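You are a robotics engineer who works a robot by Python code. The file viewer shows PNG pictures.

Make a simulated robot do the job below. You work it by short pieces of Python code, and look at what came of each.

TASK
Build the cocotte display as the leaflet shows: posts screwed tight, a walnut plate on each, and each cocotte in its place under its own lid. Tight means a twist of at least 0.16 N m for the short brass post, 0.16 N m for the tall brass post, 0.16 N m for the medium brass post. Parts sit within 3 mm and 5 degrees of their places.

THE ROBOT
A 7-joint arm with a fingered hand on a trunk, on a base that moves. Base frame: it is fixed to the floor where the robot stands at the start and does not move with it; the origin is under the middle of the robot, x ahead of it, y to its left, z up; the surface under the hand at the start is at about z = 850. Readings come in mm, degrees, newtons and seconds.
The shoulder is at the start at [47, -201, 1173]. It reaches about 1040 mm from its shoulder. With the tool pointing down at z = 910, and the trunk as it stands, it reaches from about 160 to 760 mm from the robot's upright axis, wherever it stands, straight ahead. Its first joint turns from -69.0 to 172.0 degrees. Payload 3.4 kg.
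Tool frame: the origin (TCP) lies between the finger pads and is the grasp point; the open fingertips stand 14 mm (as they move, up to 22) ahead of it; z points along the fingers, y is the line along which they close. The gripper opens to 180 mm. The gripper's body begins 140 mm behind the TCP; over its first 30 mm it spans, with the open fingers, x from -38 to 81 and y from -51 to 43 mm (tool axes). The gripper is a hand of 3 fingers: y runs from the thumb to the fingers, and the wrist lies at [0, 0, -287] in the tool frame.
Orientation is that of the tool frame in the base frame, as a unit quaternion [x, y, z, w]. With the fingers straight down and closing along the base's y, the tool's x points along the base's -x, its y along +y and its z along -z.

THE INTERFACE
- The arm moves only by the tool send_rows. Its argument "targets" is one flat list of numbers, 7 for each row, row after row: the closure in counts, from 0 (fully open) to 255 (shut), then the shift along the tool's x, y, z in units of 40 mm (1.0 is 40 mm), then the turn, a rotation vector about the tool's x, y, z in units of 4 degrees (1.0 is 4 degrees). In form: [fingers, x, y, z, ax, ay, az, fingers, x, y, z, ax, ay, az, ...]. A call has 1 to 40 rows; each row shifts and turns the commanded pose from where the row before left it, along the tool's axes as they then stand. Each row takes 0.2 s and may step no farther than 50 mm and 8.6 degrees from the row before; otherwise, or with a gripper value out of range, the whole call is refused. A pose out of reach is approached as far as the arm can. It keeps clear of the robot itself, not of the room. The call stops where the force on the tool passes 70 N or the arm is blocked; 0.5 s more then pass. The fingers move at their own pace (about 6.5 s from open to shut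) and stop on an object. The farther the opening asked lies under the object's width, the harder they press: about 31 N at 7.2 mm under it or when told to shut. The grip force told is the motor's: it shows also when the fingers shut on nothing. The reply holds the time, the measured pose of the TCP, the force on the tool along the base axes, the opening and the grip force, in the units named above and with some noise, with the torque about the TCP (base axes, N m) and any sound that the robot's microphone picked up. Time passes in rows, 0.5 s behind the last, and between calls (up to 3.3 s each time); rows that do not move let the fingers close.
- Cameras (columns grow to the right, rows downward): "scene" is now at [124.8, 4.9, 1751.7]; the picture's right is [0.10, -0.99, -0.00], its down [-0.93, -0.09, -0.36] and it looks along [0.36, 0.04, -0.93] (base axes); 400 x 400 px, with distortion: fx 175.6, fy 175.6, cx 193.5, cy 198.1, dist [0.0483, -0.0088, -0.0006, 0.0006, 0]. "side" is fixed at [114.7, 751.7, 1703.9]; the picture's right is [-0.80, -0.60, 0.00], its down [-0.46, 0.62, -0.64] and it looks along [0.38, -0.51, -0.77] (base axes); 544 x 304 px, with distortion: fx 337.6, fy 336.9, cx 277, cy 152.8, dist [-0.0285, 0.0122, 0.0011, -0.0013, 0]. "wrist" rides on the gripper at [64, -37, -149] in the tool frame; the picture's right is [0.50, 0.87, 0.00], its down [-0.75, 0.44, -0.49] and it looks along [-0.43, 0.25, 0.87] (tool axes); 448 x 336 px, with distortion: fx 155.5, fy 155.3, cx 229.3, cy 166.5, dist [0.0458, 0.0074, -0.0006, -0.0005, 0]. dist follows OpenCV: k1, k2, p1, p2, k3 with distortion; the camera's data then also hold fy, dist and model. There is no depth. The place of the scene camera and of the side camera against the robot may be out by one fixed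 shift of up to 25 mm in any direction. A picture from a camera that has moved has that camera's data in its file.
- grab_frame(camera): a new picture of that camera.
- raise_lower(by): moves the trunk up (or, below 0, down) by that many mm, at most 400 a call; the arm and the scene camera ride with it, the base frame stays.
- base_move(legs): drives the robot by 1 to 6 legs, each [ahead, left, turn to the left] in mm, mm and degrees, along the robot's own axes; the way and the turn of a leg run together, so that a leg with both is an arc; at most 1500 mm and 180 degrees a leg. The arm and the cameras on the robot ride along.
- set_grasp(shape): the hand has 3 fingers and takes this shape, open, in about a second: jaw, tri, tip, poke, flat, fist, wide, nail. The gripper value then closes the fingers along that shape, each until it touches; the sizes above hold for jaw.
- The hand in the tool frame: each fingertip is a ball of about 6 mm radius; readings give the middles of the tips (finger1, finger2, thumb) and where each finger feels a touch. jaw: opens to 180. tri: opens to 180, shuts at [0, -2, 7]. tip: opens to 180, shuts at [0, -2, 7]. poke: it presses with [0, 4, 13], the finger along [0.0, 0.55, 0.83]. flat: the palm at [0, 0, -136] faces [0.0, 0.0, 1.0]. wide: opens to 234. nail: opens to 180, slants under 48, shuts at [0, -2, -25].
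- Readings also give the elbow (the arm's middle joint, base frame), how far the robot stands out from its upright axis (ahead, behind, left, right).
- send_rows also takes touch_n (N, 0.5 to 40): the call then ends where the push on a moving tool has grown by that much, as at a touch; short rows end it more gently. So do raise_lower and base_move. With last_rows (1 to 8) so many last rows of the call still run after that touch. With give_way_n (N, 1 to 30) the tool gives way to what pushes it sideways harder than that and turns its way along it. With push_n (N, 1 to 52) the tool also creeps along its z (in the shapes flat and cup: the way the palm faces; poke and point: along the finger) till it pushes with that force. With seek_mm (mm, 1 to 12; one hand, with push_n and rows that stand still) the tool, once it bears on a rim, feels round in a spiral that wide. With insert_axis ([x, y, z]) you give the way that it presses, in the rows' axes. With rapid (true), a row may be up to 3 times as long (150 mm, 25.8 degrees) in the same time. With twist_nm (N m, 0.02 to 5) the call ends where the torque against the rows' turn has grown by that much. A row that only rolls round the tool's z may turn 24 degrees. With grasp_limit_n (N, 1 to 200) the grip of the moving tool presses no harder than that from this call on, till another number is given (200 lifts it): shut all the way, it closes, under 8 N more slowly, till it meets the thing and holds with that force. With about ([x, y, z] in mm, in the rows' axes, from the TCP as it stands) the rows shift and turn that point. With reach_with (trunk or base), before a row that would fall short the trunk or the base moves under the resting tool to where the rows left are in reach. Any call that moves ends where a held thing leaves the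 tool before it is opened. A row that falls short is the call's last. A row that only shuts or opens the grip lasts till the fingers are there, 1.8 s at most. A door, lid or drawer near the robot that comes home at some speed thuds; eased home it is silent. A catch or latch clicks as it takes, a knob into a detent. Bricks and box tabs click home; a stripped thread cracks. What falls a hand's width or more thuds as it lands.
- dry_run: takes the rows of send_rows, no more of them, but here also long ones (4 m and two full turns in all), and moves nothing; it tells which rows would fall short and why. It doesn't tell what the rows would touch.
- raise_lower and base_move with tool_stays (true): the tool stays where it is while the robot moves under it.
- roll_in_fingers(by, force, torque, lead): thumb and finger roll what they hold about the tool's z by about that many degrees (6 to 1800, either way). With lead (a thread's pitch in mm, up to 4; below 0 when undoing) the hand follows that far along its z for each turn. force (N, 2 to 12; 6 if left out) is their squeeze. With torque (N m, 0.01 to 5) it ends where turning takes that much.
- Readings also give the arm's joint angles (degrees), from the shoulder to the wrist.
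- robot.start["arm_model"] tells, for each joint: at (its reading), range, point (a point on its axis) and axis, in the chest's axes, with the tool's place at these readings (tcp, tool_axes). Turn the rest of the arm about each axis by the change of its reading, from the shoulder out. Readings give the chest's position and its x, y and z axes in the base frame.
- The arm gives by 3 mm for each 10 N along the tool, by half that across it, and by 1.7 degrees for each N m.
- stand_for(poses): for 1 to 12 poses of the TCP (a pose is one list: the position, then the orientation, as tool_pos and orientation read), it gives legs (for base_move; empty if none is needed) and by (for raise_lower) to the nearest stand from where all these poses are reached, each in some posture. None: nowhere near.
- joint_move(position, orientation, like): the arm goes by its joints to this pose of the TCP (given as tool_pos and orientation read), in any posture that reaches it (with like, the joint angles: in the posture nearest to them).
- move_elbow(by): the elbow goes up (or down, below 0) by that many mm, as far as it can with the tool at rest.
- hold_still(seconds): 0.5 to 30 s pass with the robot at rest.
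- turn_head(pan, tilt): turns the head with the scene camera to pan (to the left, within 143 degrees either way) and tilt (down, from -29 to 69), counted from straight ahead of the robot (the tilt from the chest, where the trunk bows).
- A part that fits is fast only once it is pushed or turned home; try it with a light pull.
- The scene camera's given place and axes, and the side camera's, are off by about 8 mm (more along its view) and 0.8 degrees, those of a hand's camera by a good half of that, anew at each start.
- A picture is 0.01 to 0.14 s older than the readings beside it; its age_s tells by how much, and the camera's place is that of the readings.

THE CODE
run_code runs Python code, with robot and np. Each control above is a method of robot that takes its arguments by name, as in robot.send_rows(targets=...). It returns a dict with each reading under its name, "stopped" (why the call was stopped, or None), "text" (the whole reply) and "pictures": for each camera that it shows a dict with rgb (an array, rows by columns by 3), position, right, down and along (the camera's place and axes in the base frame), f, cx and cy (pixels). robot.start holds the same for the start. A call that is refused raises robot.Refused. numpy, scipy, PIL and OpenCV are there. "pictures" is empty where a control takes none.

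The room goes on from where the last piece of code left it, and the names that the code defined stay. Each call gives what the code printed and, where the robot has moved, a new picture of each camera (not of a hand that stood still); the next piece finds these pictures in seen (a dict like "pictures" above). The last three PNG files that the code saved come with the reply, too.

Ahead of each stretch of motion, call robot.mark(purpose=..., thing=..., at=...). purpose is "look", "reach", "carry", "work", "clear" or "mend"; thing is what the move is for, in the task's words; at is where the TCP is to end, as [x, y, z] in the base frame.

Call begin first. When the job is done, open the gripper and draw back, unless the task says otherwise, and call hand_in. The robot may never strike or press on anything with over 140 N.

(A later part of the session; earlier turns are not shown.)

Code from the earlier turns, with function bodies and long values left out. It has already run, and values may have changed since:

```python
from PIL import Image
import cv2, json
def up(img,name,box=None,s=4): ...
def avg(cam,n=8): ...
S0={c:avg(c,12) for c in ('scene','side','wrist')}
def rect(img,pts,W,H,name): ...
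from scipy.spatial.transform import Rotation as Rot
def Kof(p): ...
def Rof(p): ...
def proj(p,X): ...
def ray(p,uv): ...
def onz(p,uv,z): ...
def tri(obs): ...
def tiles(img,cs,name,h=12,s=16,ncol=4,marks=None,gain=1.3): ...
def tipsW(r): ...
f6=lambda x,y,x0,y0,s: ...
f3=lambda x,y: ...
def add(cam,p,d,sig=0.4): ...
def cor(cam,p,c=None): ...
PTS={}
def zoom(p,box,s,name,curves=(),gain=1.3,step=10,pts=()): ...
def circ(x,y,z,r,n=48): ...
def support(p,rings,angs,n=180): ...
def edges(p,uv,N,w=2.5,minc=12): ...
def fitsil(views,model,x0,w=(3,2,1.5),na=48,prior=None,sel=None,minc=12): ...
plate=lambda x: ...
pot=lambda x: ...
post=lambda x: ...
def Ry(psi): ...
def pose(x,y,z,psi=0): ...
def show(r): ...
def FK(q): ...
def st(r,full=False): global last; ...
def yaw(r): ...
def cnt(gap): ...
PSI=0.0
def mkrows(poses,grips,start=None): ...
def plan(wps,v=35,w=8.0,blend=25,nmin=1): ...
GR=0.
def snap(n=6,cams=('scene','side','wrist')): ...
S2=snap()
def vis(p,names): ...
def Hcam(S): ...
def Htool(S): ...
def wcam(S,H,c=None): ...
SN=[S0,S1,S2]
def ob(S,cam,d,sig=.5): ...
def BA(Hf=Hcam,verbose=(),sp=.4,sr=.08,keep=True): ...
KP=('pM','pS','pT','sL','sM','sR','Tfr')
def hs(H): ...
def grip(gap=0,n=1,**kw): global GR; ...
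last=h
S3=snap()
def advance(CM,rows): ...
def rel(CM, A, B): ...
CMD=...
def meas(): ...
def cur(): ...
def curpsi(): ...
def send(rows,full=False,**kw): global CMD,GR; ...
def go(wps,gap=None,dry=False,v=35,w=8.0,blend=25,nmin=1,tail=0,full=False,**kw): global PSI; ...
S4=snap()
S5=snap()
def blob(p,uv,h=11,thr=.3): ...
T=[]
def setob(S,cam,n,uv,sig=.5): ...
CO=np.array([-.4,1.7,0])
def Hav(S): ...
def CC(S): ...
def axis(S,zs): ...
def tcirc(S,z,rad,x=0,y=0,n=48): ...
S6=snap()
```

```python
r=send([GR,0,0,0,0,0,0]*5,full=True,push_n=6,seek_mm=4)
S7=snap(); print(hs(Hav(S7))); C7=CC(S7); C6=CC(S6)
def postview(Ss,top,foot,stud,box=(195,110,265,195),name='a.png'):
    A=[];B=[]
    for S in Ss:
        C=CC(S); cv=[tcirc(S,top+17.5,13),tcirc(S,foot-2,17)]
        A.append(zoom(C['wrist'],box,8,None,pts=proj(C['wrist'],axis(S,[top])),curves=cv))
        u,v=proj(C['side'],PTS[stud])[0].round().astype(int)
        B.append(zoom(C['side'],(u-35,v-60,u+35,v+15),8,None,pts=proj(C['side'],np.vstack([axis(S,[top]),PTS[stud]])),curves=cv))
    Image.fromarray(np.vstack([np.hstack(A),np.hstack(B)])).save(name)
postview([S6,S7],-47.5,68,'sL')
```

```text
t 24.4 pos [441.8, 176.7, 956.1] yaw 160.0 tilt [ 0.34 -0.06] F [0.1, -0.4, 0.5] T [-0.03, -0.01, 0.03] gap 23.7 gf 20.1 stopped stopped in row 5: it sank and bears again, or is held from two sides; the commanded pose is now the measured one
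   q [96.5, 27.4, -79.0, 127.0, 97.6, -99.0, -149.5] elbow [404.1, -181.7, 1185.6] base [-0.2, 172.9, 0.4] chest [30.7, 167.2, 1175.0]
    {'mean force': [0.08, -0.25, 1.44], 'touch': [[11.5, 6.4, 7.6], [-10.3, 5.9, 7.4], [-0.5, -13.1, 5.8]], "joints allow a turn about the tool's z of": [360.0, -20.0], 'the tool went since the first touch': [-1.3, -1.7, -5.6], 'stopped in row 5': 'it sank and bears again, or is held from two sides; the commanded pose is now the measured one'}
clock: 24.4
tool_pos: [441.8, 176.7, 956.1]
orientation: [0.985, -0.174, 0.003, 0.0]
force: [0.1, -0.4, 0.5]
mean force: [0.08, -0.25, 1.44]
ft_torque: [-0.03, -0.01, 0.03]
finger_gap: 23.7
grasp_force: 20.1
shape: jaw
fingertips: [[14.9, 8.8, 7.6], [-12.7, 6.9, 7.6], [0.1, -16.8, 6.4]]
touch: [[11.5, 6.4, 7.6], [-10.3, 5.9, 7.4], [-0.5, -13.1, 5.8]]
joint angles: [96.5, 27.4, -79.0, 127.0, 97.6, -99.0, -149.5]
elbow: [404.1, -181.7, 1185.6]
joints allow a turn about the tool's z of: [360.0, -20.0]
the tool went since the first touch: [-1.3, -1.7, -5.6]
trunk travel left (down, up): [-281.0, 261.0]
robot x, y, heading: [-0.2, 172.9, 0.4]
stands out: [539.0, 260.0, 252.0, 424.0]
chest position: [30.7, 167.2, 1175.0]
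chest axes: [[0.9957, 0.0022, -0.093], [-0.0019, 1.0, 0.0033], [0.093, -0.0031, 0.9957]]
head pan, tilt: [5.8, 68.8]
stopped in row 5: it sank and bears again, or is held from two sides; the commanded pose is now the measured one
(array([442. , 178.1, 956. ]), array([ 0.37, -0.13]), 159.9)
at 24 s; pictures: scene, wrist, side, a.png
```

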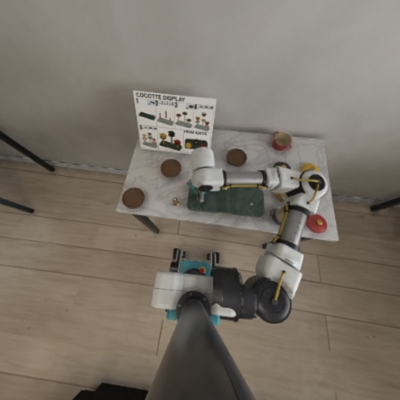

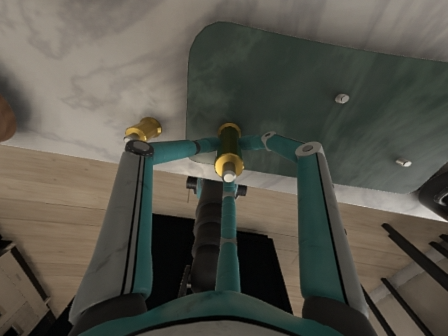

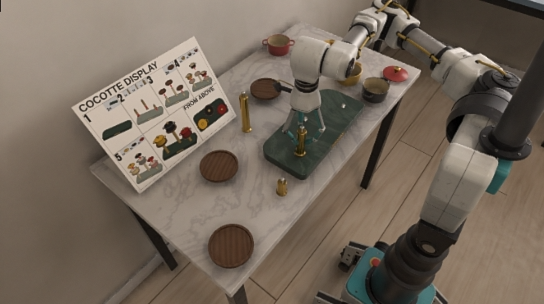

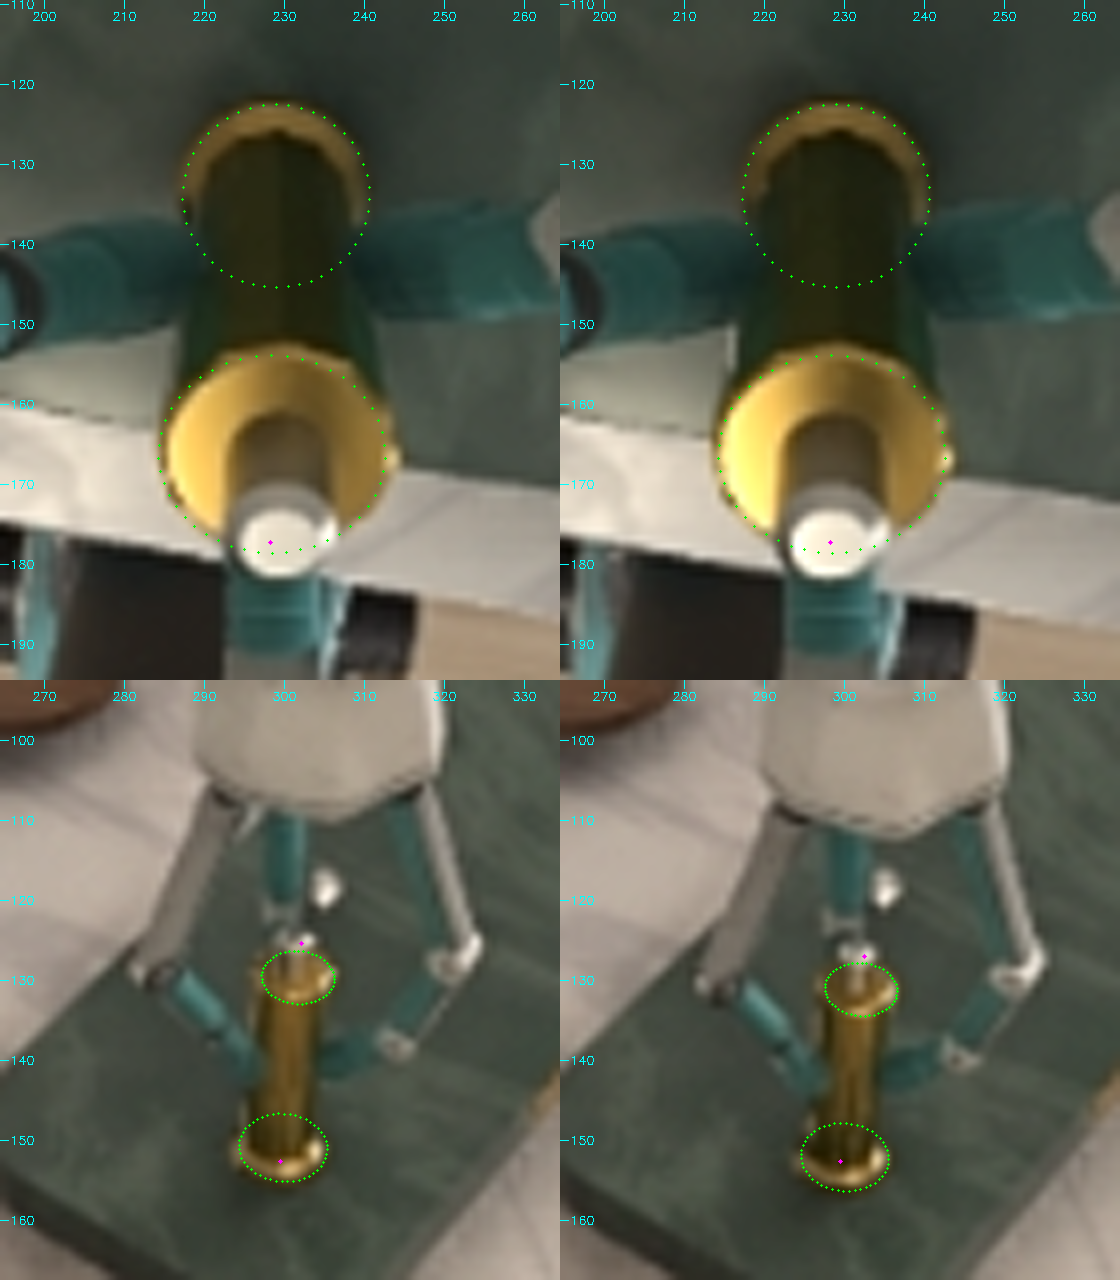

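```python
robot.mark(purpose='work',thing='medium brass post',at=[442,178,952])
def turn(deg,step,**kw):
    global PSI
    n=int(np.ceil(abs(deg)/step)); q0=last['joint angles'][6]
    r=send([GR,0,0,0,0,0,deg/n/4]*n,**kw); PSI=PSI-(r['joint angles'][6]-q0); PSI=curpsi(); print('PSI',PSI); return r
r=turn(310,10,push_n=5,twist_nm=0.12,grasp_limit_n=13)
S8=snap(); print(hs(Hav(S8))); postview([S7,S8],-47.5,68,'sL')
```

```text
t 31.3 pos [441.8, 177.7, 954.6] yaw -150.2 tilt [ 0.14 -0.08] F [-0.2, -1.9, 4.6] T [0.02, -0.02, 0.04] gap 23.7 gf 13.2 stopped None
   q [104.9, 28.3, -87.6, 126.9, 100.7, -90.7, 159.1] elbow [395.6, -187.5, 1234.4] base [-0.1, 172.9, 0.4] chest [30.2, 165.5, 1173.9]
    {'touch': [[13.1, 6.6, 6.9], [-11.0, 5.7, 5.3], [0.0, -14.1, 7.0]], "joints allow a turn about the tool's z of": [10.0, -330.0]}
PSI -150.2
(array([441.8, 177.4, 954.5]), array([ 0.17, -0.06]), -150.2)
at 31 s; pictures: scene, wrist, side, a.png
```

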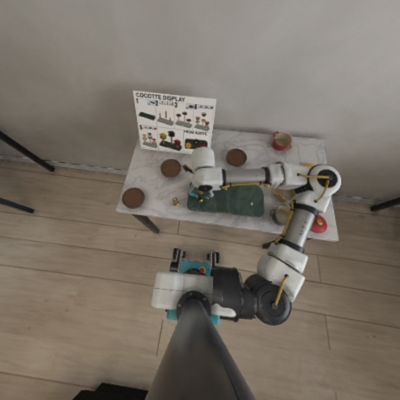

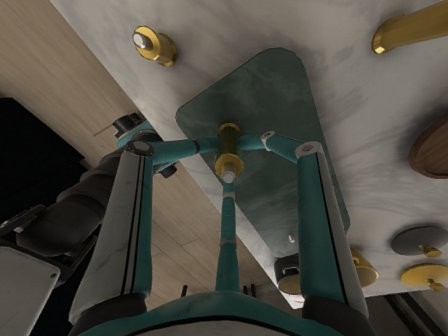

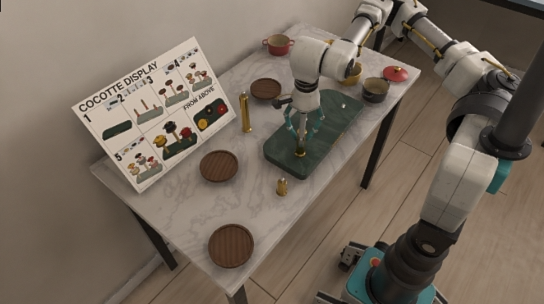

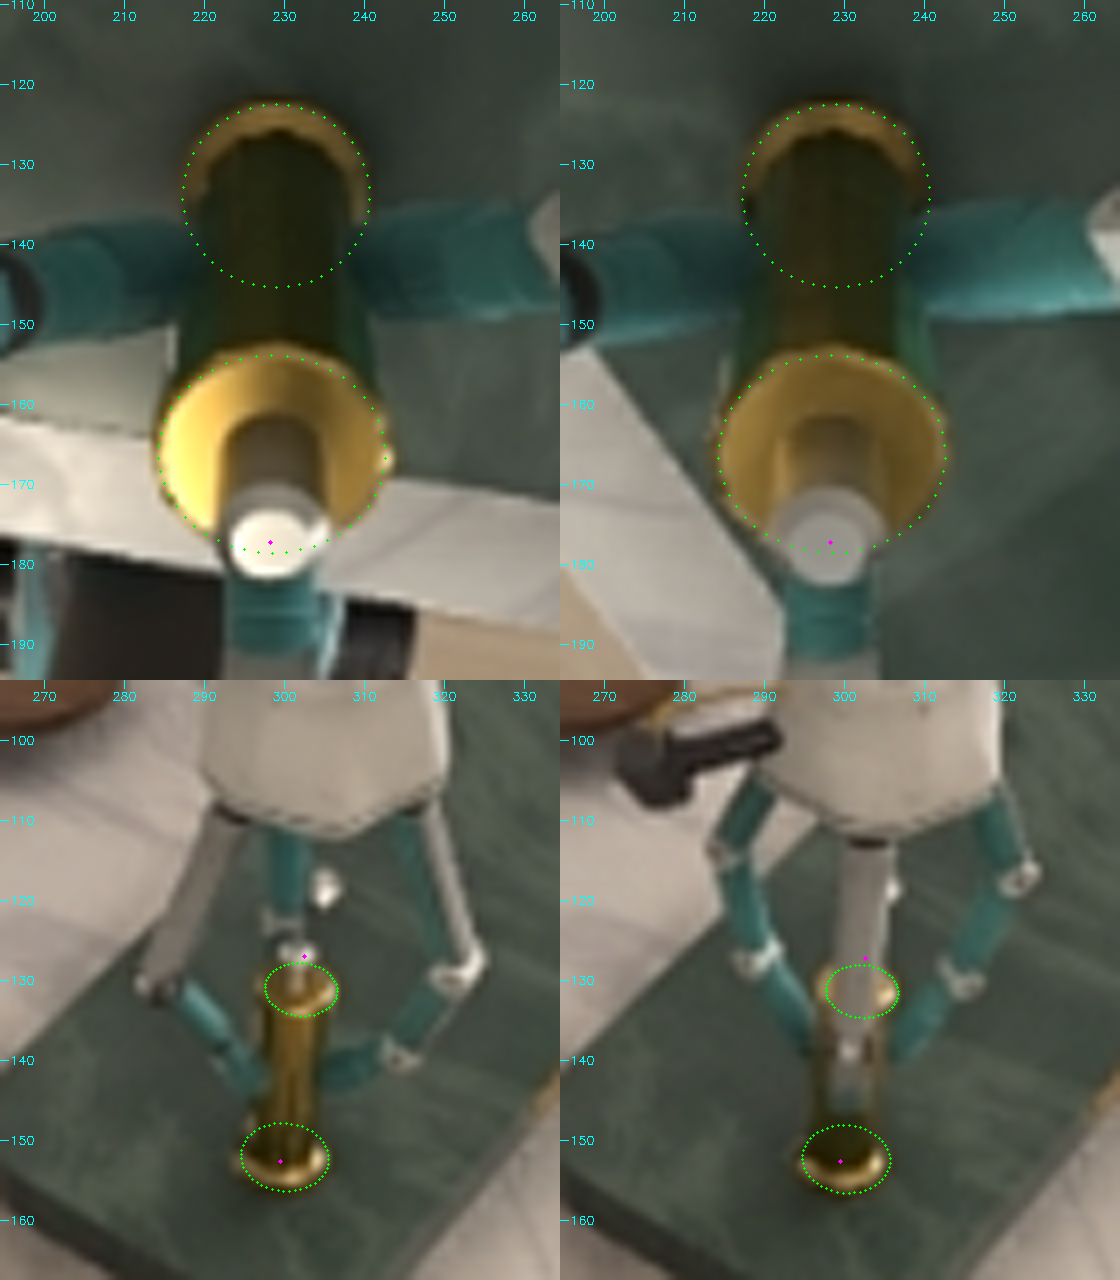

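```python
def rewind(deg,gap=35,lim=13):
    global PSI
    sp=np.array([.4,.8]+[1]*int(np.ceil(deg/23-2.3))+[.75,.35]); sp=sp/sp.sum()*deg
    rows=[cnt(gap),0,0,0,0,0,0]
    for a in sp: rows+=[cnt(gap),0,0,0,0,0,-a/4]
    rows+=[cnt(gap-3),0,0,0,0,0,0]*0+[255,0,0,0,0,0,0]*2
    r=send(rows,grasp_limit_n=lim); PSI+=deg; print('   tips',r['fingertips']); return r
r=rewind(315)
S9=snap(); print(hs(Hav(S9)))
r=turn(315,10.5,push_n=4,twist_nm=0.12)
S10=snap(); print(hs(Hav(S10))); postview([S9,S10],-47.5,68,'sL')
```

```text
t 38.5 pos [442.3, 179.8, 952.6] yaw 164.8 tilt [0.13 0.1 ] F [0.7, 1.1, -0.1] T [-0.04, -0.03, 0.03] gap 22.8 gf 9.3 stopped None
   q [95.6, 27.5, -78.7, 127.1, 97.0, -99.1, -154.5] elbow [404.3, -181.9, 1181.3] base [-0.1, 172.9, 0.4] chest [31.7, 167.1, 1174.3]
    {'mean force': [0.34, 1.19, -0.34], 'touch': [[12.5, 7.2, 7.0], [-11.2, 6.2, 7.0], [1.1, -13.1, 7.1]], "joints allow a turn about the tool's z of": [330.0, -10.0]}
   meas-cmd [ 0.5  2.1 -2. ]
   tips [[16.2, 8.6, 7.4], [-13.8, 8.2, 6.5], [0.1, -16.2, 7.0]]
(array([442.1, 179.9, 952.6]), array([0.12, 0.09]), 164.8)
t 45.2 pos [441.4, 178.4, 950.4] yaw -150.0 tilt [0.47 0.01] F [0.3, 0.7, 2.2] T [0.03, -0.05, 0.03] gap 22.3 gf 13.2 stopped None
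   q [102.7, 28.4, -86.1, 127.5, 99.1, -92.1, 159.5] elbow [396.3, -184.3, 1222.4] base [-0.1, 172.9, 0.4] chest [31.7, 167.4, 1174.0]
    {'touch': [[13.0, 6.7, 6.7], [-10.2, 8.1, 5.7], [0.4, -12.3, 7.2]], "joints allow a turn about the tool's z of": [10.0, -330.0]}
PSI -150.0
(array([441.6, 178.3, 950.5]), array([0.48, 0.08]), -149.9)
at 45 s; pictures: scene, wrist, side, a.png
```

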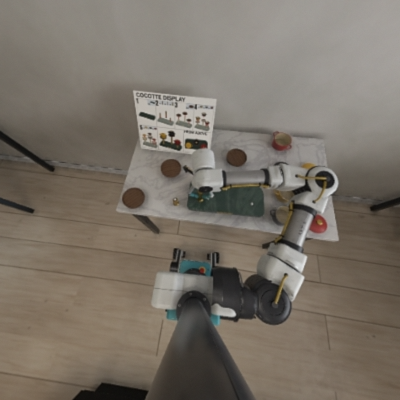

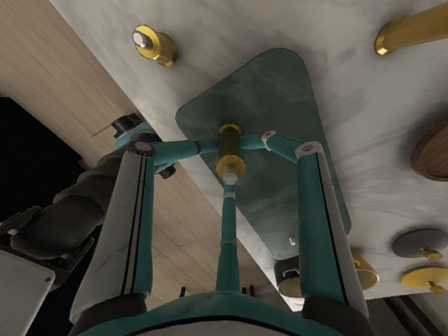

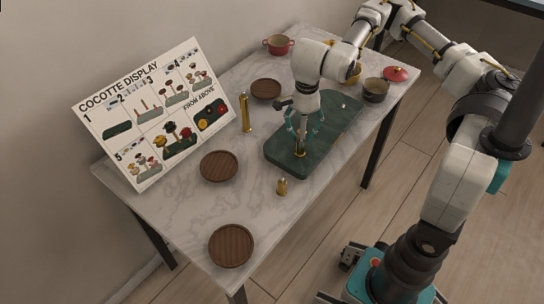

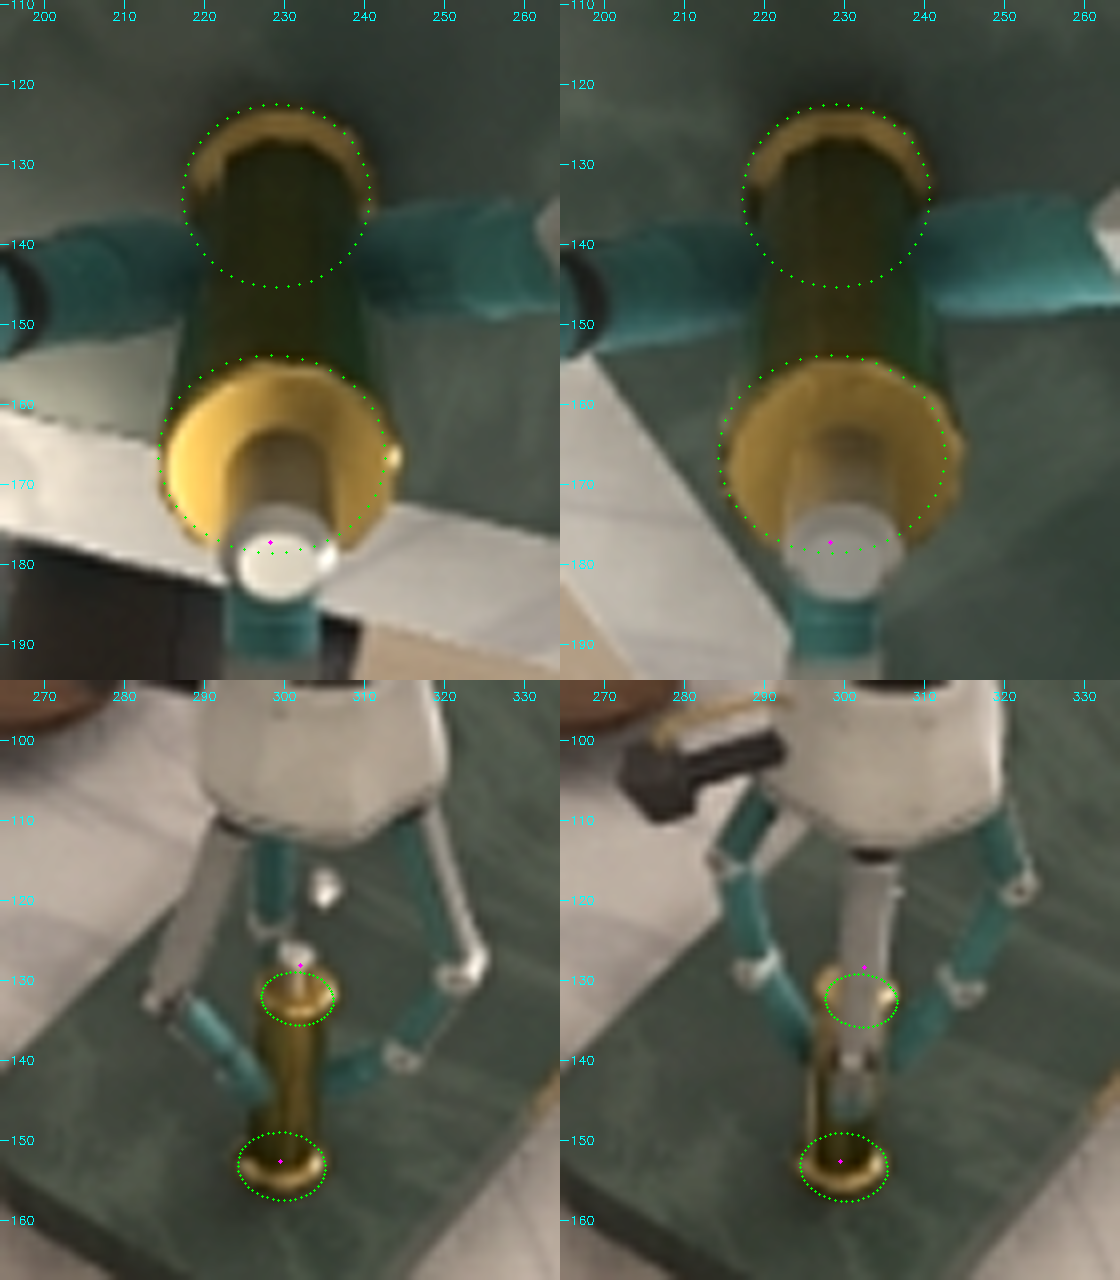

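```python
r=rewind(315)
S11=snap(); print(hs(Hav(S11)))
r=turn(315,9,push_n=4,twist_nm=0.12)
S12=snap(); print(hs(Hav(S12))); postview([S11,S12],-51,64.5,'sL')
```

```text
t 51.2 pos [441.8, 177.9, 949.1] yaw 164.7 tilt [ 0.11 -0.02] F [0.1, 0.6, 0.0] T [0.01, 0.03, -0.02] gap 24.4 gf 8.6 stopped None
   q [94.4, 27.6, -78.2, 127.4, 96.2, -99.7, -154.4] elbow [401.7, -180.9, 1176.5] base [-0.1, 172.9, 0.4] chest [32.1, 167.3, 1174.5]
    {'mean force': [0.16, 0.71, -0.07], 'touch': [[12.0, 7.0, 7.1], [-10.3, 5.2, 6.4], [-0.2, -14.9, 7.2]], "joints allow a turn about the tool's z of": [330.0, -10.0]}
   meas-cmd [ 0.4 -0.5 -1.3]
   tips [[14.9, 9.3, 6.7], [-14.0, 8.6, 6.8], [0.3, -17.3, 7.0]]
(array([441.8, 178.1, 948.7]), array([0.12, 0.04]), 164.6)
t 58.9 pos [442.4, 175.9, 947.4] yaw -150.2 tilt [0.58 0.04] F [-1.0, 0.3, 5.3] T [0.0, 0.01, 0.04] gap 24.9 gf 12.9 stopped None
   q [100.2, 28.4, -84.5, 127.5, 97.7, -93.7, 159.8] elbow [399.0, -186.8, 1208.8] base [-0.1, 172.9, 0.4] chest [30.9, 166.9, 1174.1]
    {'touch': [[11.9, 6.4, 7.3], [-10.3, 6.3, 6.8], [-0.9, -15.2, 6.5]], "joints allow a turn about the tool's z of": [10.0, -330.0]}
PSI -150.2
(array([442.2, 177.1, 947.2]), array([0.56, 0.07]), -150.2)
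at 59 s; pictures: scene, wrist, side, a.png
```

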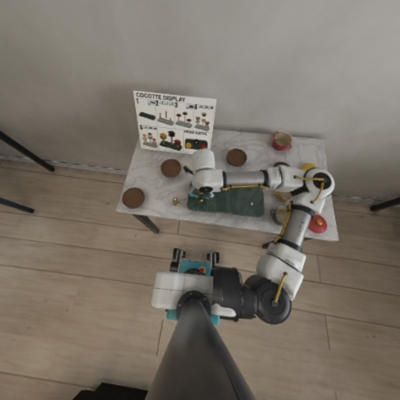

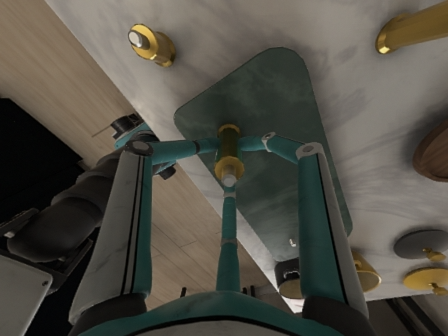

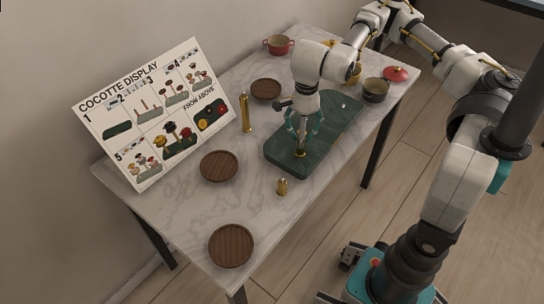

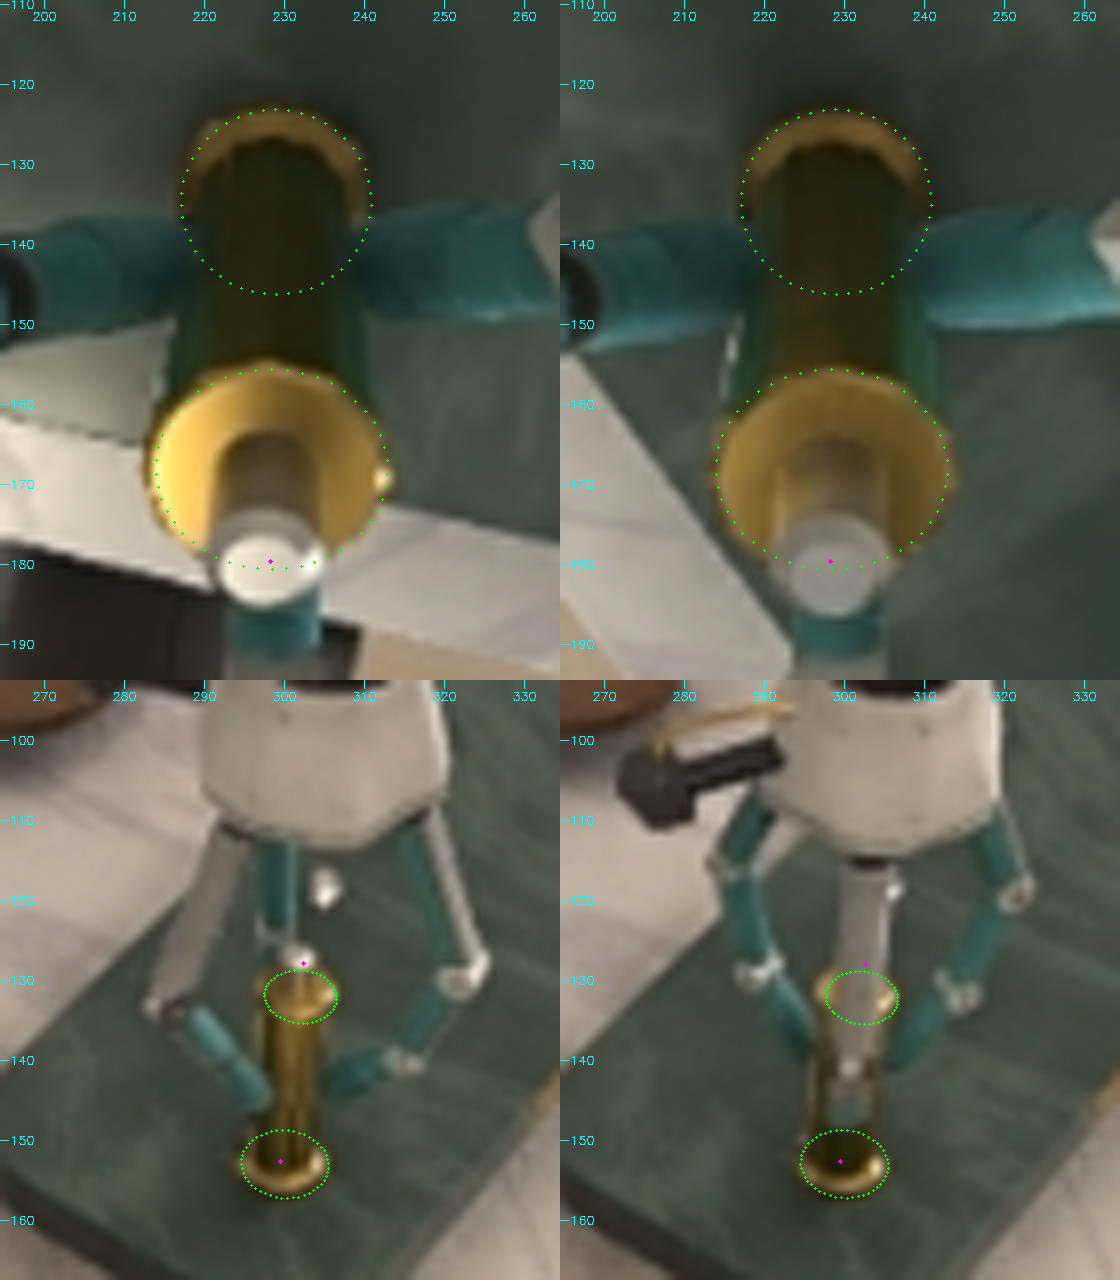

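```python
for S in (S5,S6,S7,S8,S9,S10,S11,S12):
    img=S['side']['rgb'].astype(float); col=img[150:163,298:302,0].mean(1); 
    g=-np.diff(col); i=g.argmax(); w=np.clip(g[i-1:i+2],0,None)
    # width of the post in the wrist view is not needed: lower edge of the foot only
    print(round(Hav(S)[0][2],1),round(150.5+(w*np.arange(i-1,i+2)).sum()/w.sum(),2),col.round()[2:10])
print(proj(C7['side'],[[442,178,883],[442,178,893]]))
def ortho(p,x0,x1,y0,y1,z,res=1.):
    xs=np.arange(x1,x0,-res); ys=np.arange(y1,y0,-res); X,Y=np.meshgrid(xs,ys,indexing='ij')
    P=np.c_[X.ravel(),Y.ravel(),np.full(X.size,z)]; c=(P-p['position'])@Rof(p); uv=proj(p,P); uv[(c[:,2]<=1)]=-10
    uv=np.clip(uv,-10,1000).reshape(*X.shape,2).astype(np.float32)
    return cv2.remap(p['rgb'],uv[...,0],uv[...,1],cv2.INTER_CUBIC)
ims=[np.clip(ortho(CC(S)['wrist'],350,600,-180,280,882,.6)*1.5,0,255).astype(np.uint8) for S in (S0,S2,S7,S12)]
Image.fromarray(np.vstack([np.hstack(ims[:2]),np.hstack(ims[2:])])).save('a.png')
ims=[zoom(CC(S)['wrist'],(210,116,250,190),10,None,gain=2.5) for S in (S9,S10,S11,S12)]
Image.fromarray(np.hstack(ims)).save('b.png')
```

```text
973.3 154.75 [106.  77. 114.  59.  41.  42.  47.  50.]
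962.9 154.8 [ 62. 108. 123.  65.  40.  38.  43.  45.]
956.0 155.66 [ 41.  50.  88. 112.  49.  37.  41.  42.]
954.5 155.98 [ 31.  34.  65. 101.  68.  37.  39.  41.]
952.6 155.97 [ 39.  41.  69. 100.  68.  39.  40.  42.]
950.5 156.33 [38. 37. 56. 96. 87. 39. 42. 44.]
948.7 156.34 [43. 43. 60. 98. 89. 40. 44. 44.]
947.2 156.5 [28. 28. 38. 79. 90. 36. 43. 44.]
[[300.1  153.62]
 [300.28 151.59]]
at 59 s; pictures: a.png, b.png
```

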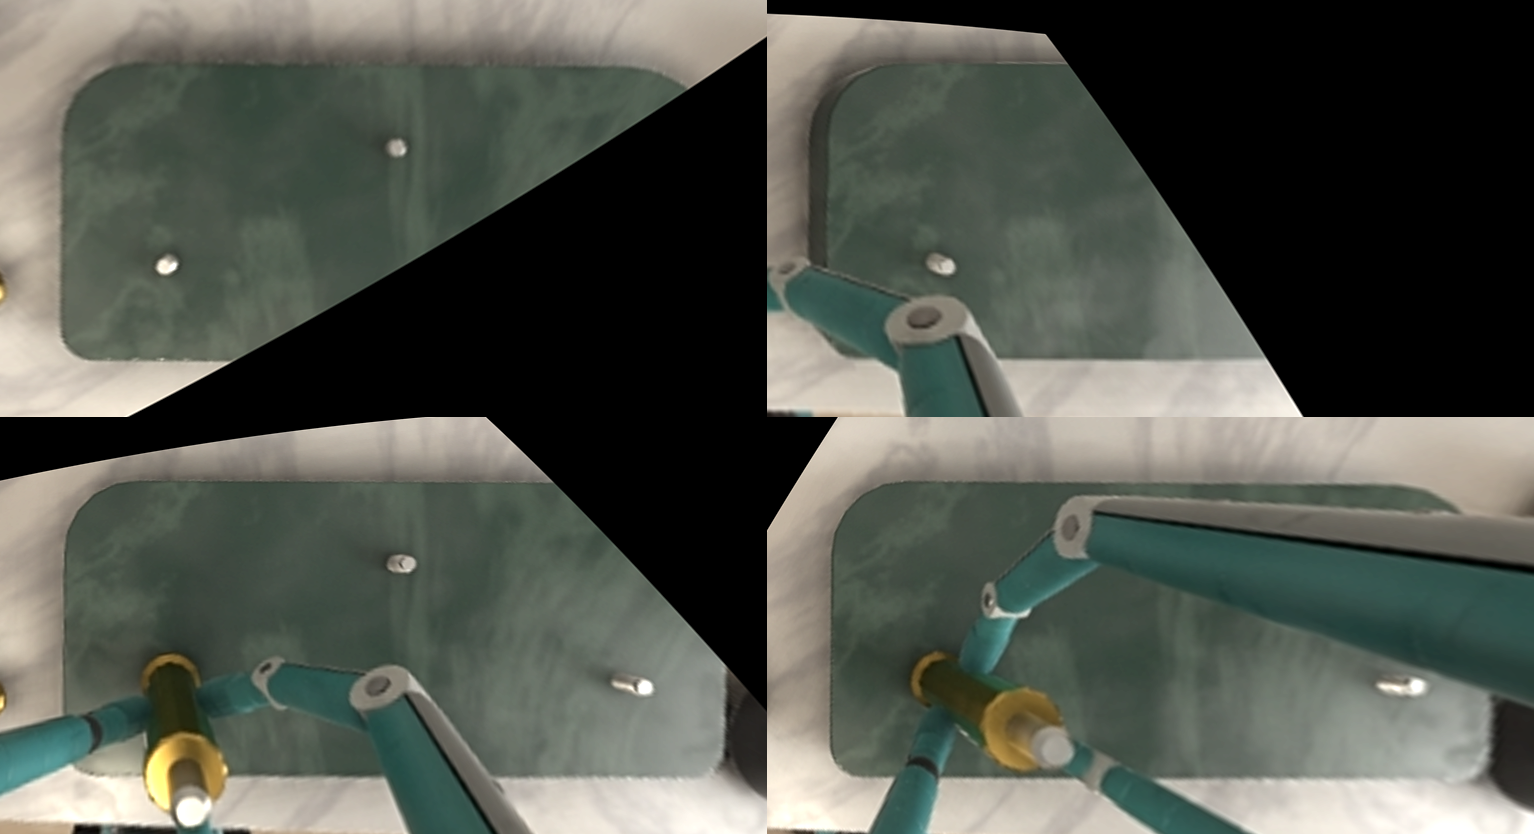

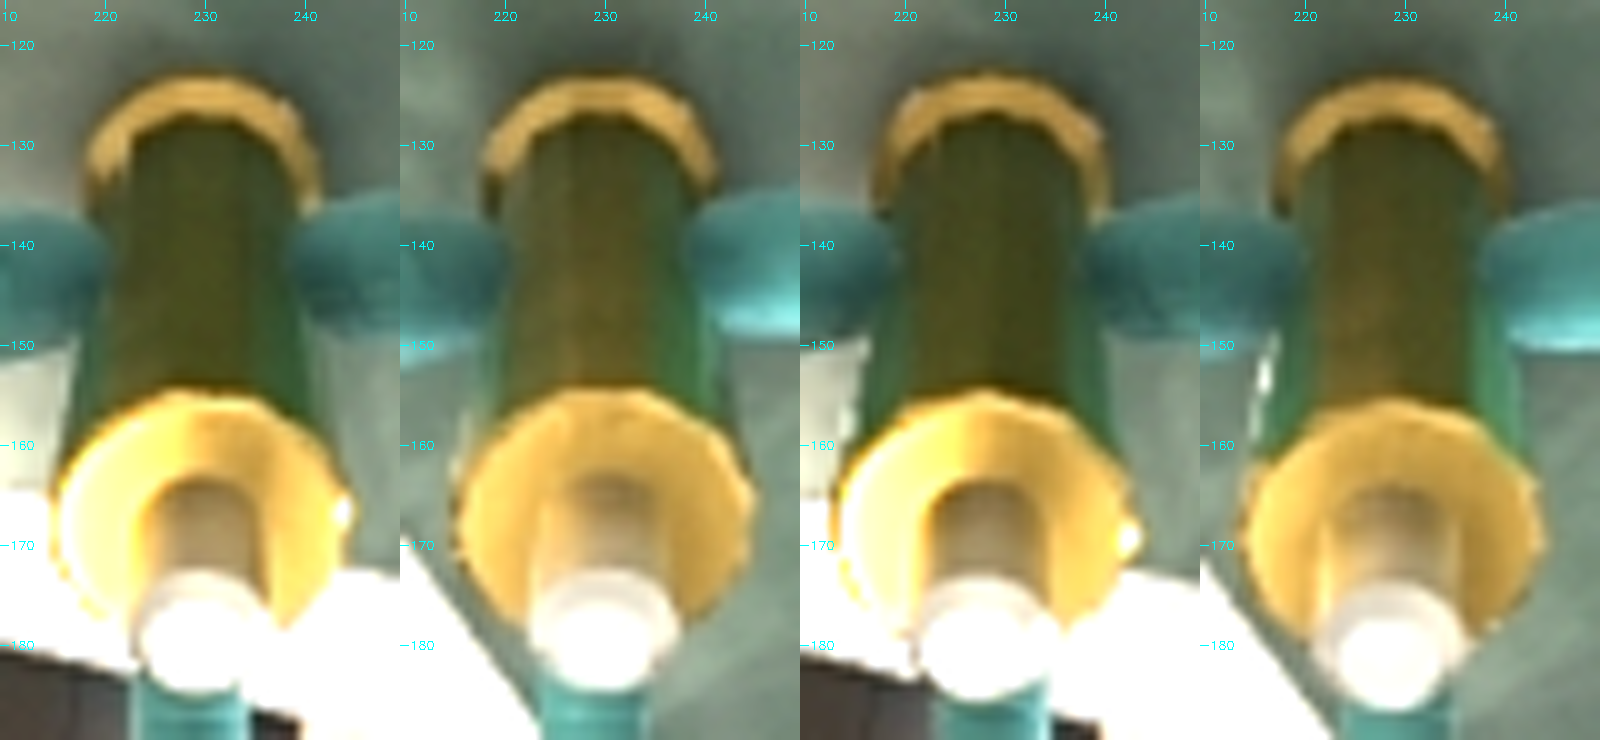

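```python
r=rewind(315)
S13=snap(); print(hs(Hav(S13)))
r=turn(315,8,push_n=4,twist_nm=0.12)
S14=snap(); print(hs(Hav(S14))); postview([S13,S14],-53,62.5,'sL')
```

```text
t 66.0 pos [442.3, 177.8, 944.7] yaw 164.9 tilt [0.37 0.18] F [0.2, 0.8, -0.7] T [0.01, 0.02, -0.02] gap 24.9 gf 9.0 stopped None
   q [93.5, 27.6, -78.0, 127.7, 95.2, -100.0, -154.5] elbow [403.9, -180.4, 1170.3] base [-0.1, 172.9, 0.4] chest [30.7, 167.1, 1174.2]
    {'mean force': [0.5, -0.11, 0.27], 'touch': [[11.8, 7.6, 6.8], [-10.2, 5.9, 7.6], [-0.1, -14.0, 7.0]], "joints allow a turn about the tool's z of": [330.0, -10.0]}
   meas-cmd [-0.1  1.9 -2.7]
   tips [[14.8, 9.0, 7.2], [-13.6, 7.9, 6.5], [0.5, -17.4, 7.2]]
(array([441.5, 177.9, 944.9]), array([0.38, 0.14]), 165.0)
t 74.6 pos [442.3, 177.1, 942.7] yaw -150.1 tilt [ 0.5 -0.1] F [2.9, -0.1, 2.0] T [-0.01, -0.03, 0.02] gap 24.7 gf 12.7 stopped None
   q [98.3, 28.2, -83.0, 127.6, 96.7, -95.3, 160.1] elbow [400.0, -183.6, 1199.0] base [-0.1, 172.9, 0.4] chest [30.6, 167.3, 1174.2]
    {'touch': [[11.9, 5.5, 6.7], [-10.6, 7.1, 5.3], [0.6, -13.5, 7.0]], "joints allow a turn about the tool's z of": [10.0, -330.0]}
PSI -150.1
(array([441.9, 177.9, 942.8]), array([ 0.5 , -0.07]), -150.1)
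at 75 s; pictures: scene, wrist, side, a.png
```

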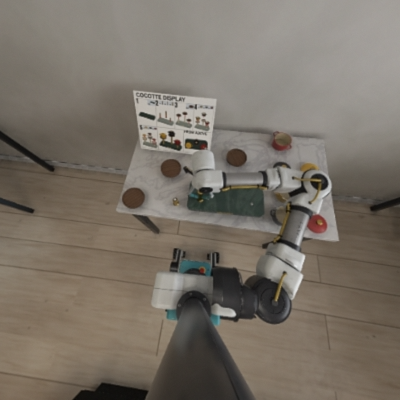

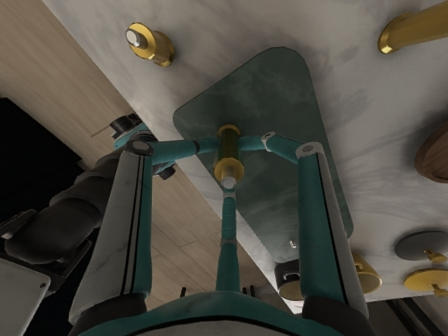

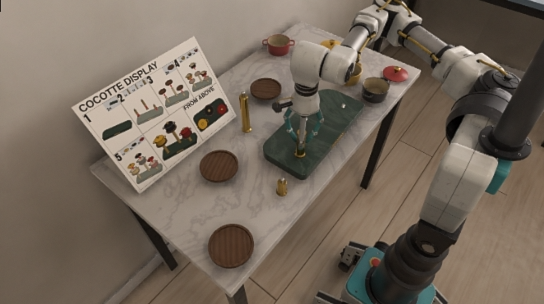

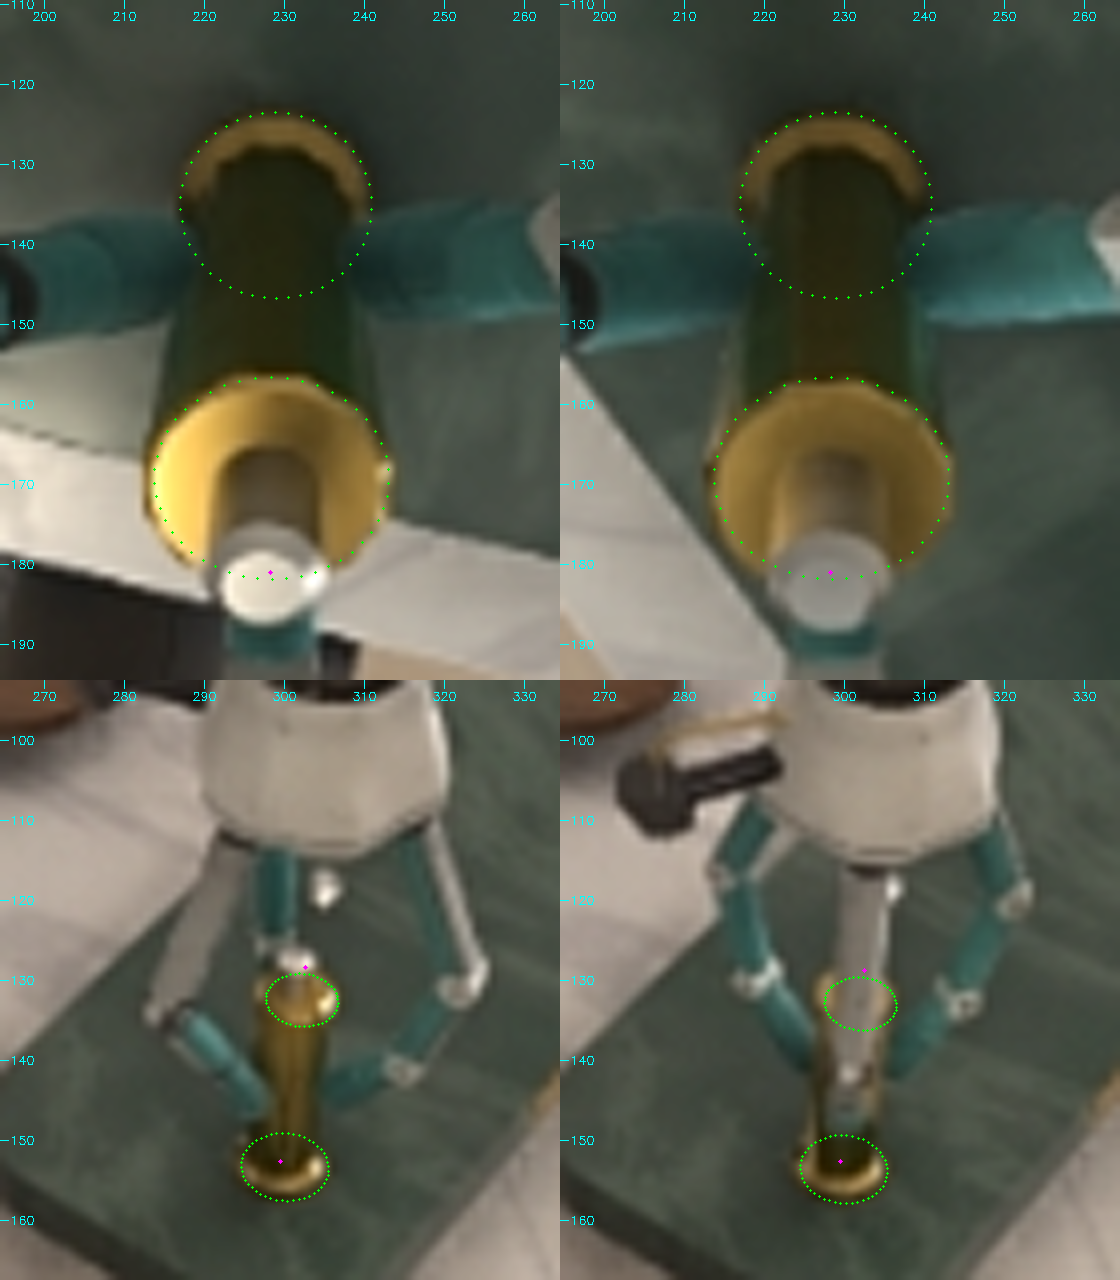

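```python
def footv(S,stud):
    u,v=proj(C7['side'],PTS[stud])[0].round().astype(int)
    img=S['side']['rgb'].astype(float); col=(img[v-2:v+11,u-1:u+3,0]-img[v-2:v+11,u-1:u+3,2]).mean(1); col=np.clip(col-col[-3:].mean(),0,None)
    return col.round()[2:10]
for S in (S7,S8,S9,S10,S11,S12,S13,S14): print(round(Hav(S)[0][2],1),footv(S,'sL'))
ims=[zoom(CC(S)['wrist'],(210,116,250,190),10,None,gain=2.5) for S in (S7,S8,S13,S14)]
Image.fromarray(np.hstack(ims)).save('b.png')
ims=[zoom(CC(S)['side'],(290,144,310,164),18,None,gain=1.8,step=2) for S in (S8,S10,S12,S14)]
Image.fromarray(np.hstack(ims)).save('a.png')
```

```text
956.0 [43. 54. 52. 33. 13.  3.  0.  0.]
954.5 [34. 46. 50. 37. 17.  5.  1.  0.]
952.6 [37. 48. 51. 37. 18.  6.  1.  1.]
950.5 [31. 43. 50. 41. 22.  8.  2.  1.]
948.7 [37. 48. 54. 44. 24.  8.  2.  0.]
947.2 [27. 38. 46. 42. 24.  8.  1.  0.]
944.9 [33. 42. 48. 43. 26.  9.  2.  0.]
942.8 [28. 38. 49. 48. 32. 14.  5.  1.]
at 75 s; pictures: b.png, a.png
```

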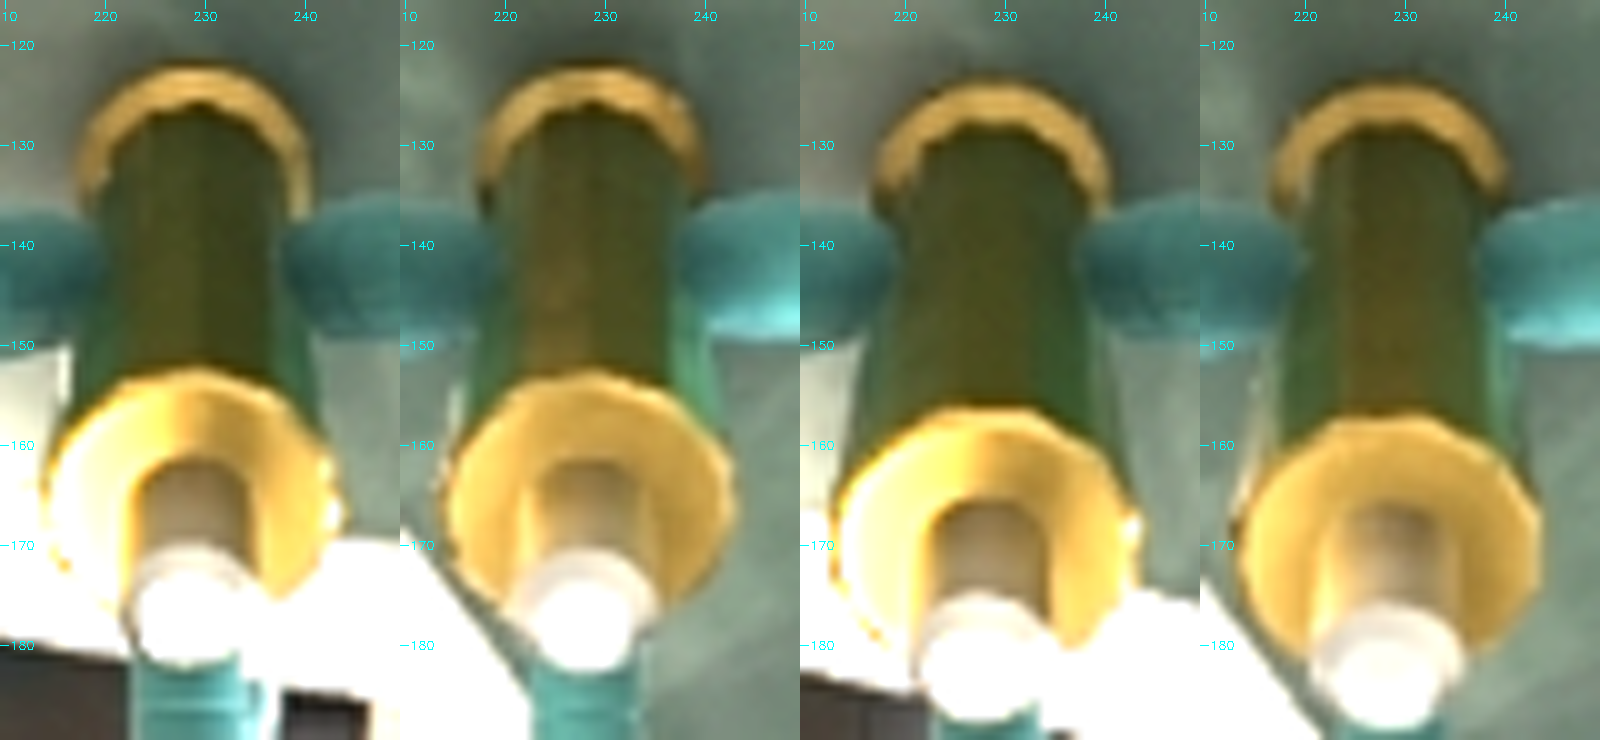

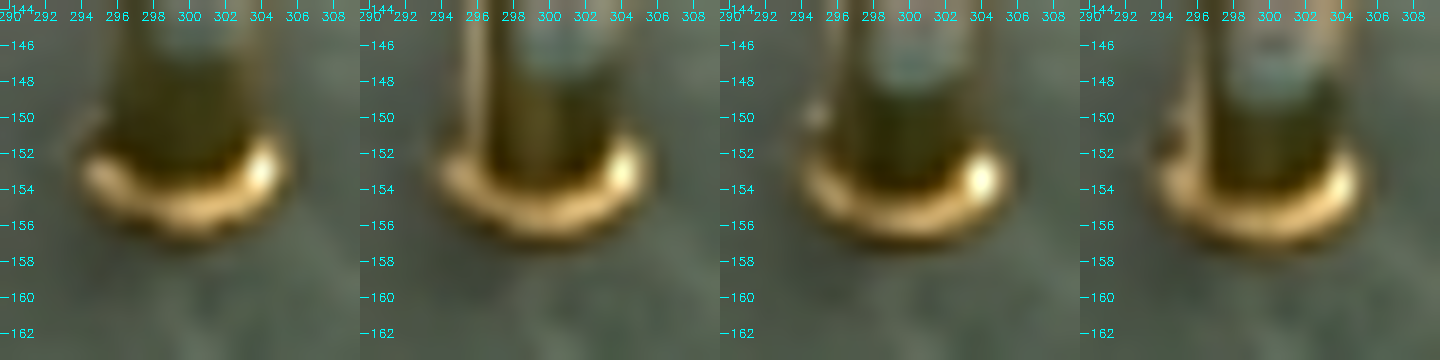

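```python
r=rewind(315)
r=turn(315,8,push_n=4,twist_nm=0.12)
S15=snap(); print(hs(Hav(S15)),footv(S15,'sL')); postview([S14,S15],-56,59.5,'sL')
```

```text
t 80.9 pos [442.6, 176.8, 941.4] yaw 164.9 tilt [0.37 0.18] F [1.2, 0.5, 0.4] T [-0.02, 0.01, 0.02] gap 25.1 gf 11.5 stopped None
   q [92.6, 27.7, -77.9, 127.7, 94.3, -100.1, -154.7] elbow [401.2, -183.7, 1167.8] base [-0.1, 172.9, 0.4] chest [30.4, 166.9, 1175.2]
    {'mean force': [0.6, 0.28, -0.09], 'touch': [[11.0, 7.5, 6.8], [-10.7, 6.2, 7.7], [1.1, -14.4, 6.1]], "joints allow a turn about the tool's z of": [330.0, -10.0]}
   meas-cmd [ 0.3 -0.3 -1.3]
   tips [[14.1, 9.4, 6.9], [-13.6, 8.6, 7.2], [-0.6, -18.5, 5.8]]
t 86.7 pos [442.1, 177.9, 939.6] yaw -29.4 tilt [0.23 0.41] F [-1.6, 3.0, -0.7] T [0.03, -0.02, 0.1] gap 25.2 gf 13.4 stopped stopped in row 26: the torque grew by the amount asked; the commanded pose is now the measured one
   q [94.1, 28.0, -79.8, 127.7, 94.9, -98.1, 39.5] elbow [402.1, -184.6, 1174.9] base [-0.2, 172.9, 0.4] chest [29.9, 166.5, 1174.8]
    {'touch': [[11.3, 5.2, 5.0], [-11.0, 9.7, 6.0], [-0.9, -14.1, 6.2]], "joints allow a turn about the tool's z of": [130.0, -210.0], 'stopped in row 26': 'the torque grew by the amount asked; the commanded pose is now the measured one'}
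PSI -29.4
(array([441.6, 179.1, 940.1]), array([0.25, 0.41]), -29.5) [24. 34. 44. 45. 31. 13.  3.  0.]
at 87 s; pictures: scene, wrist, side, a.png
```

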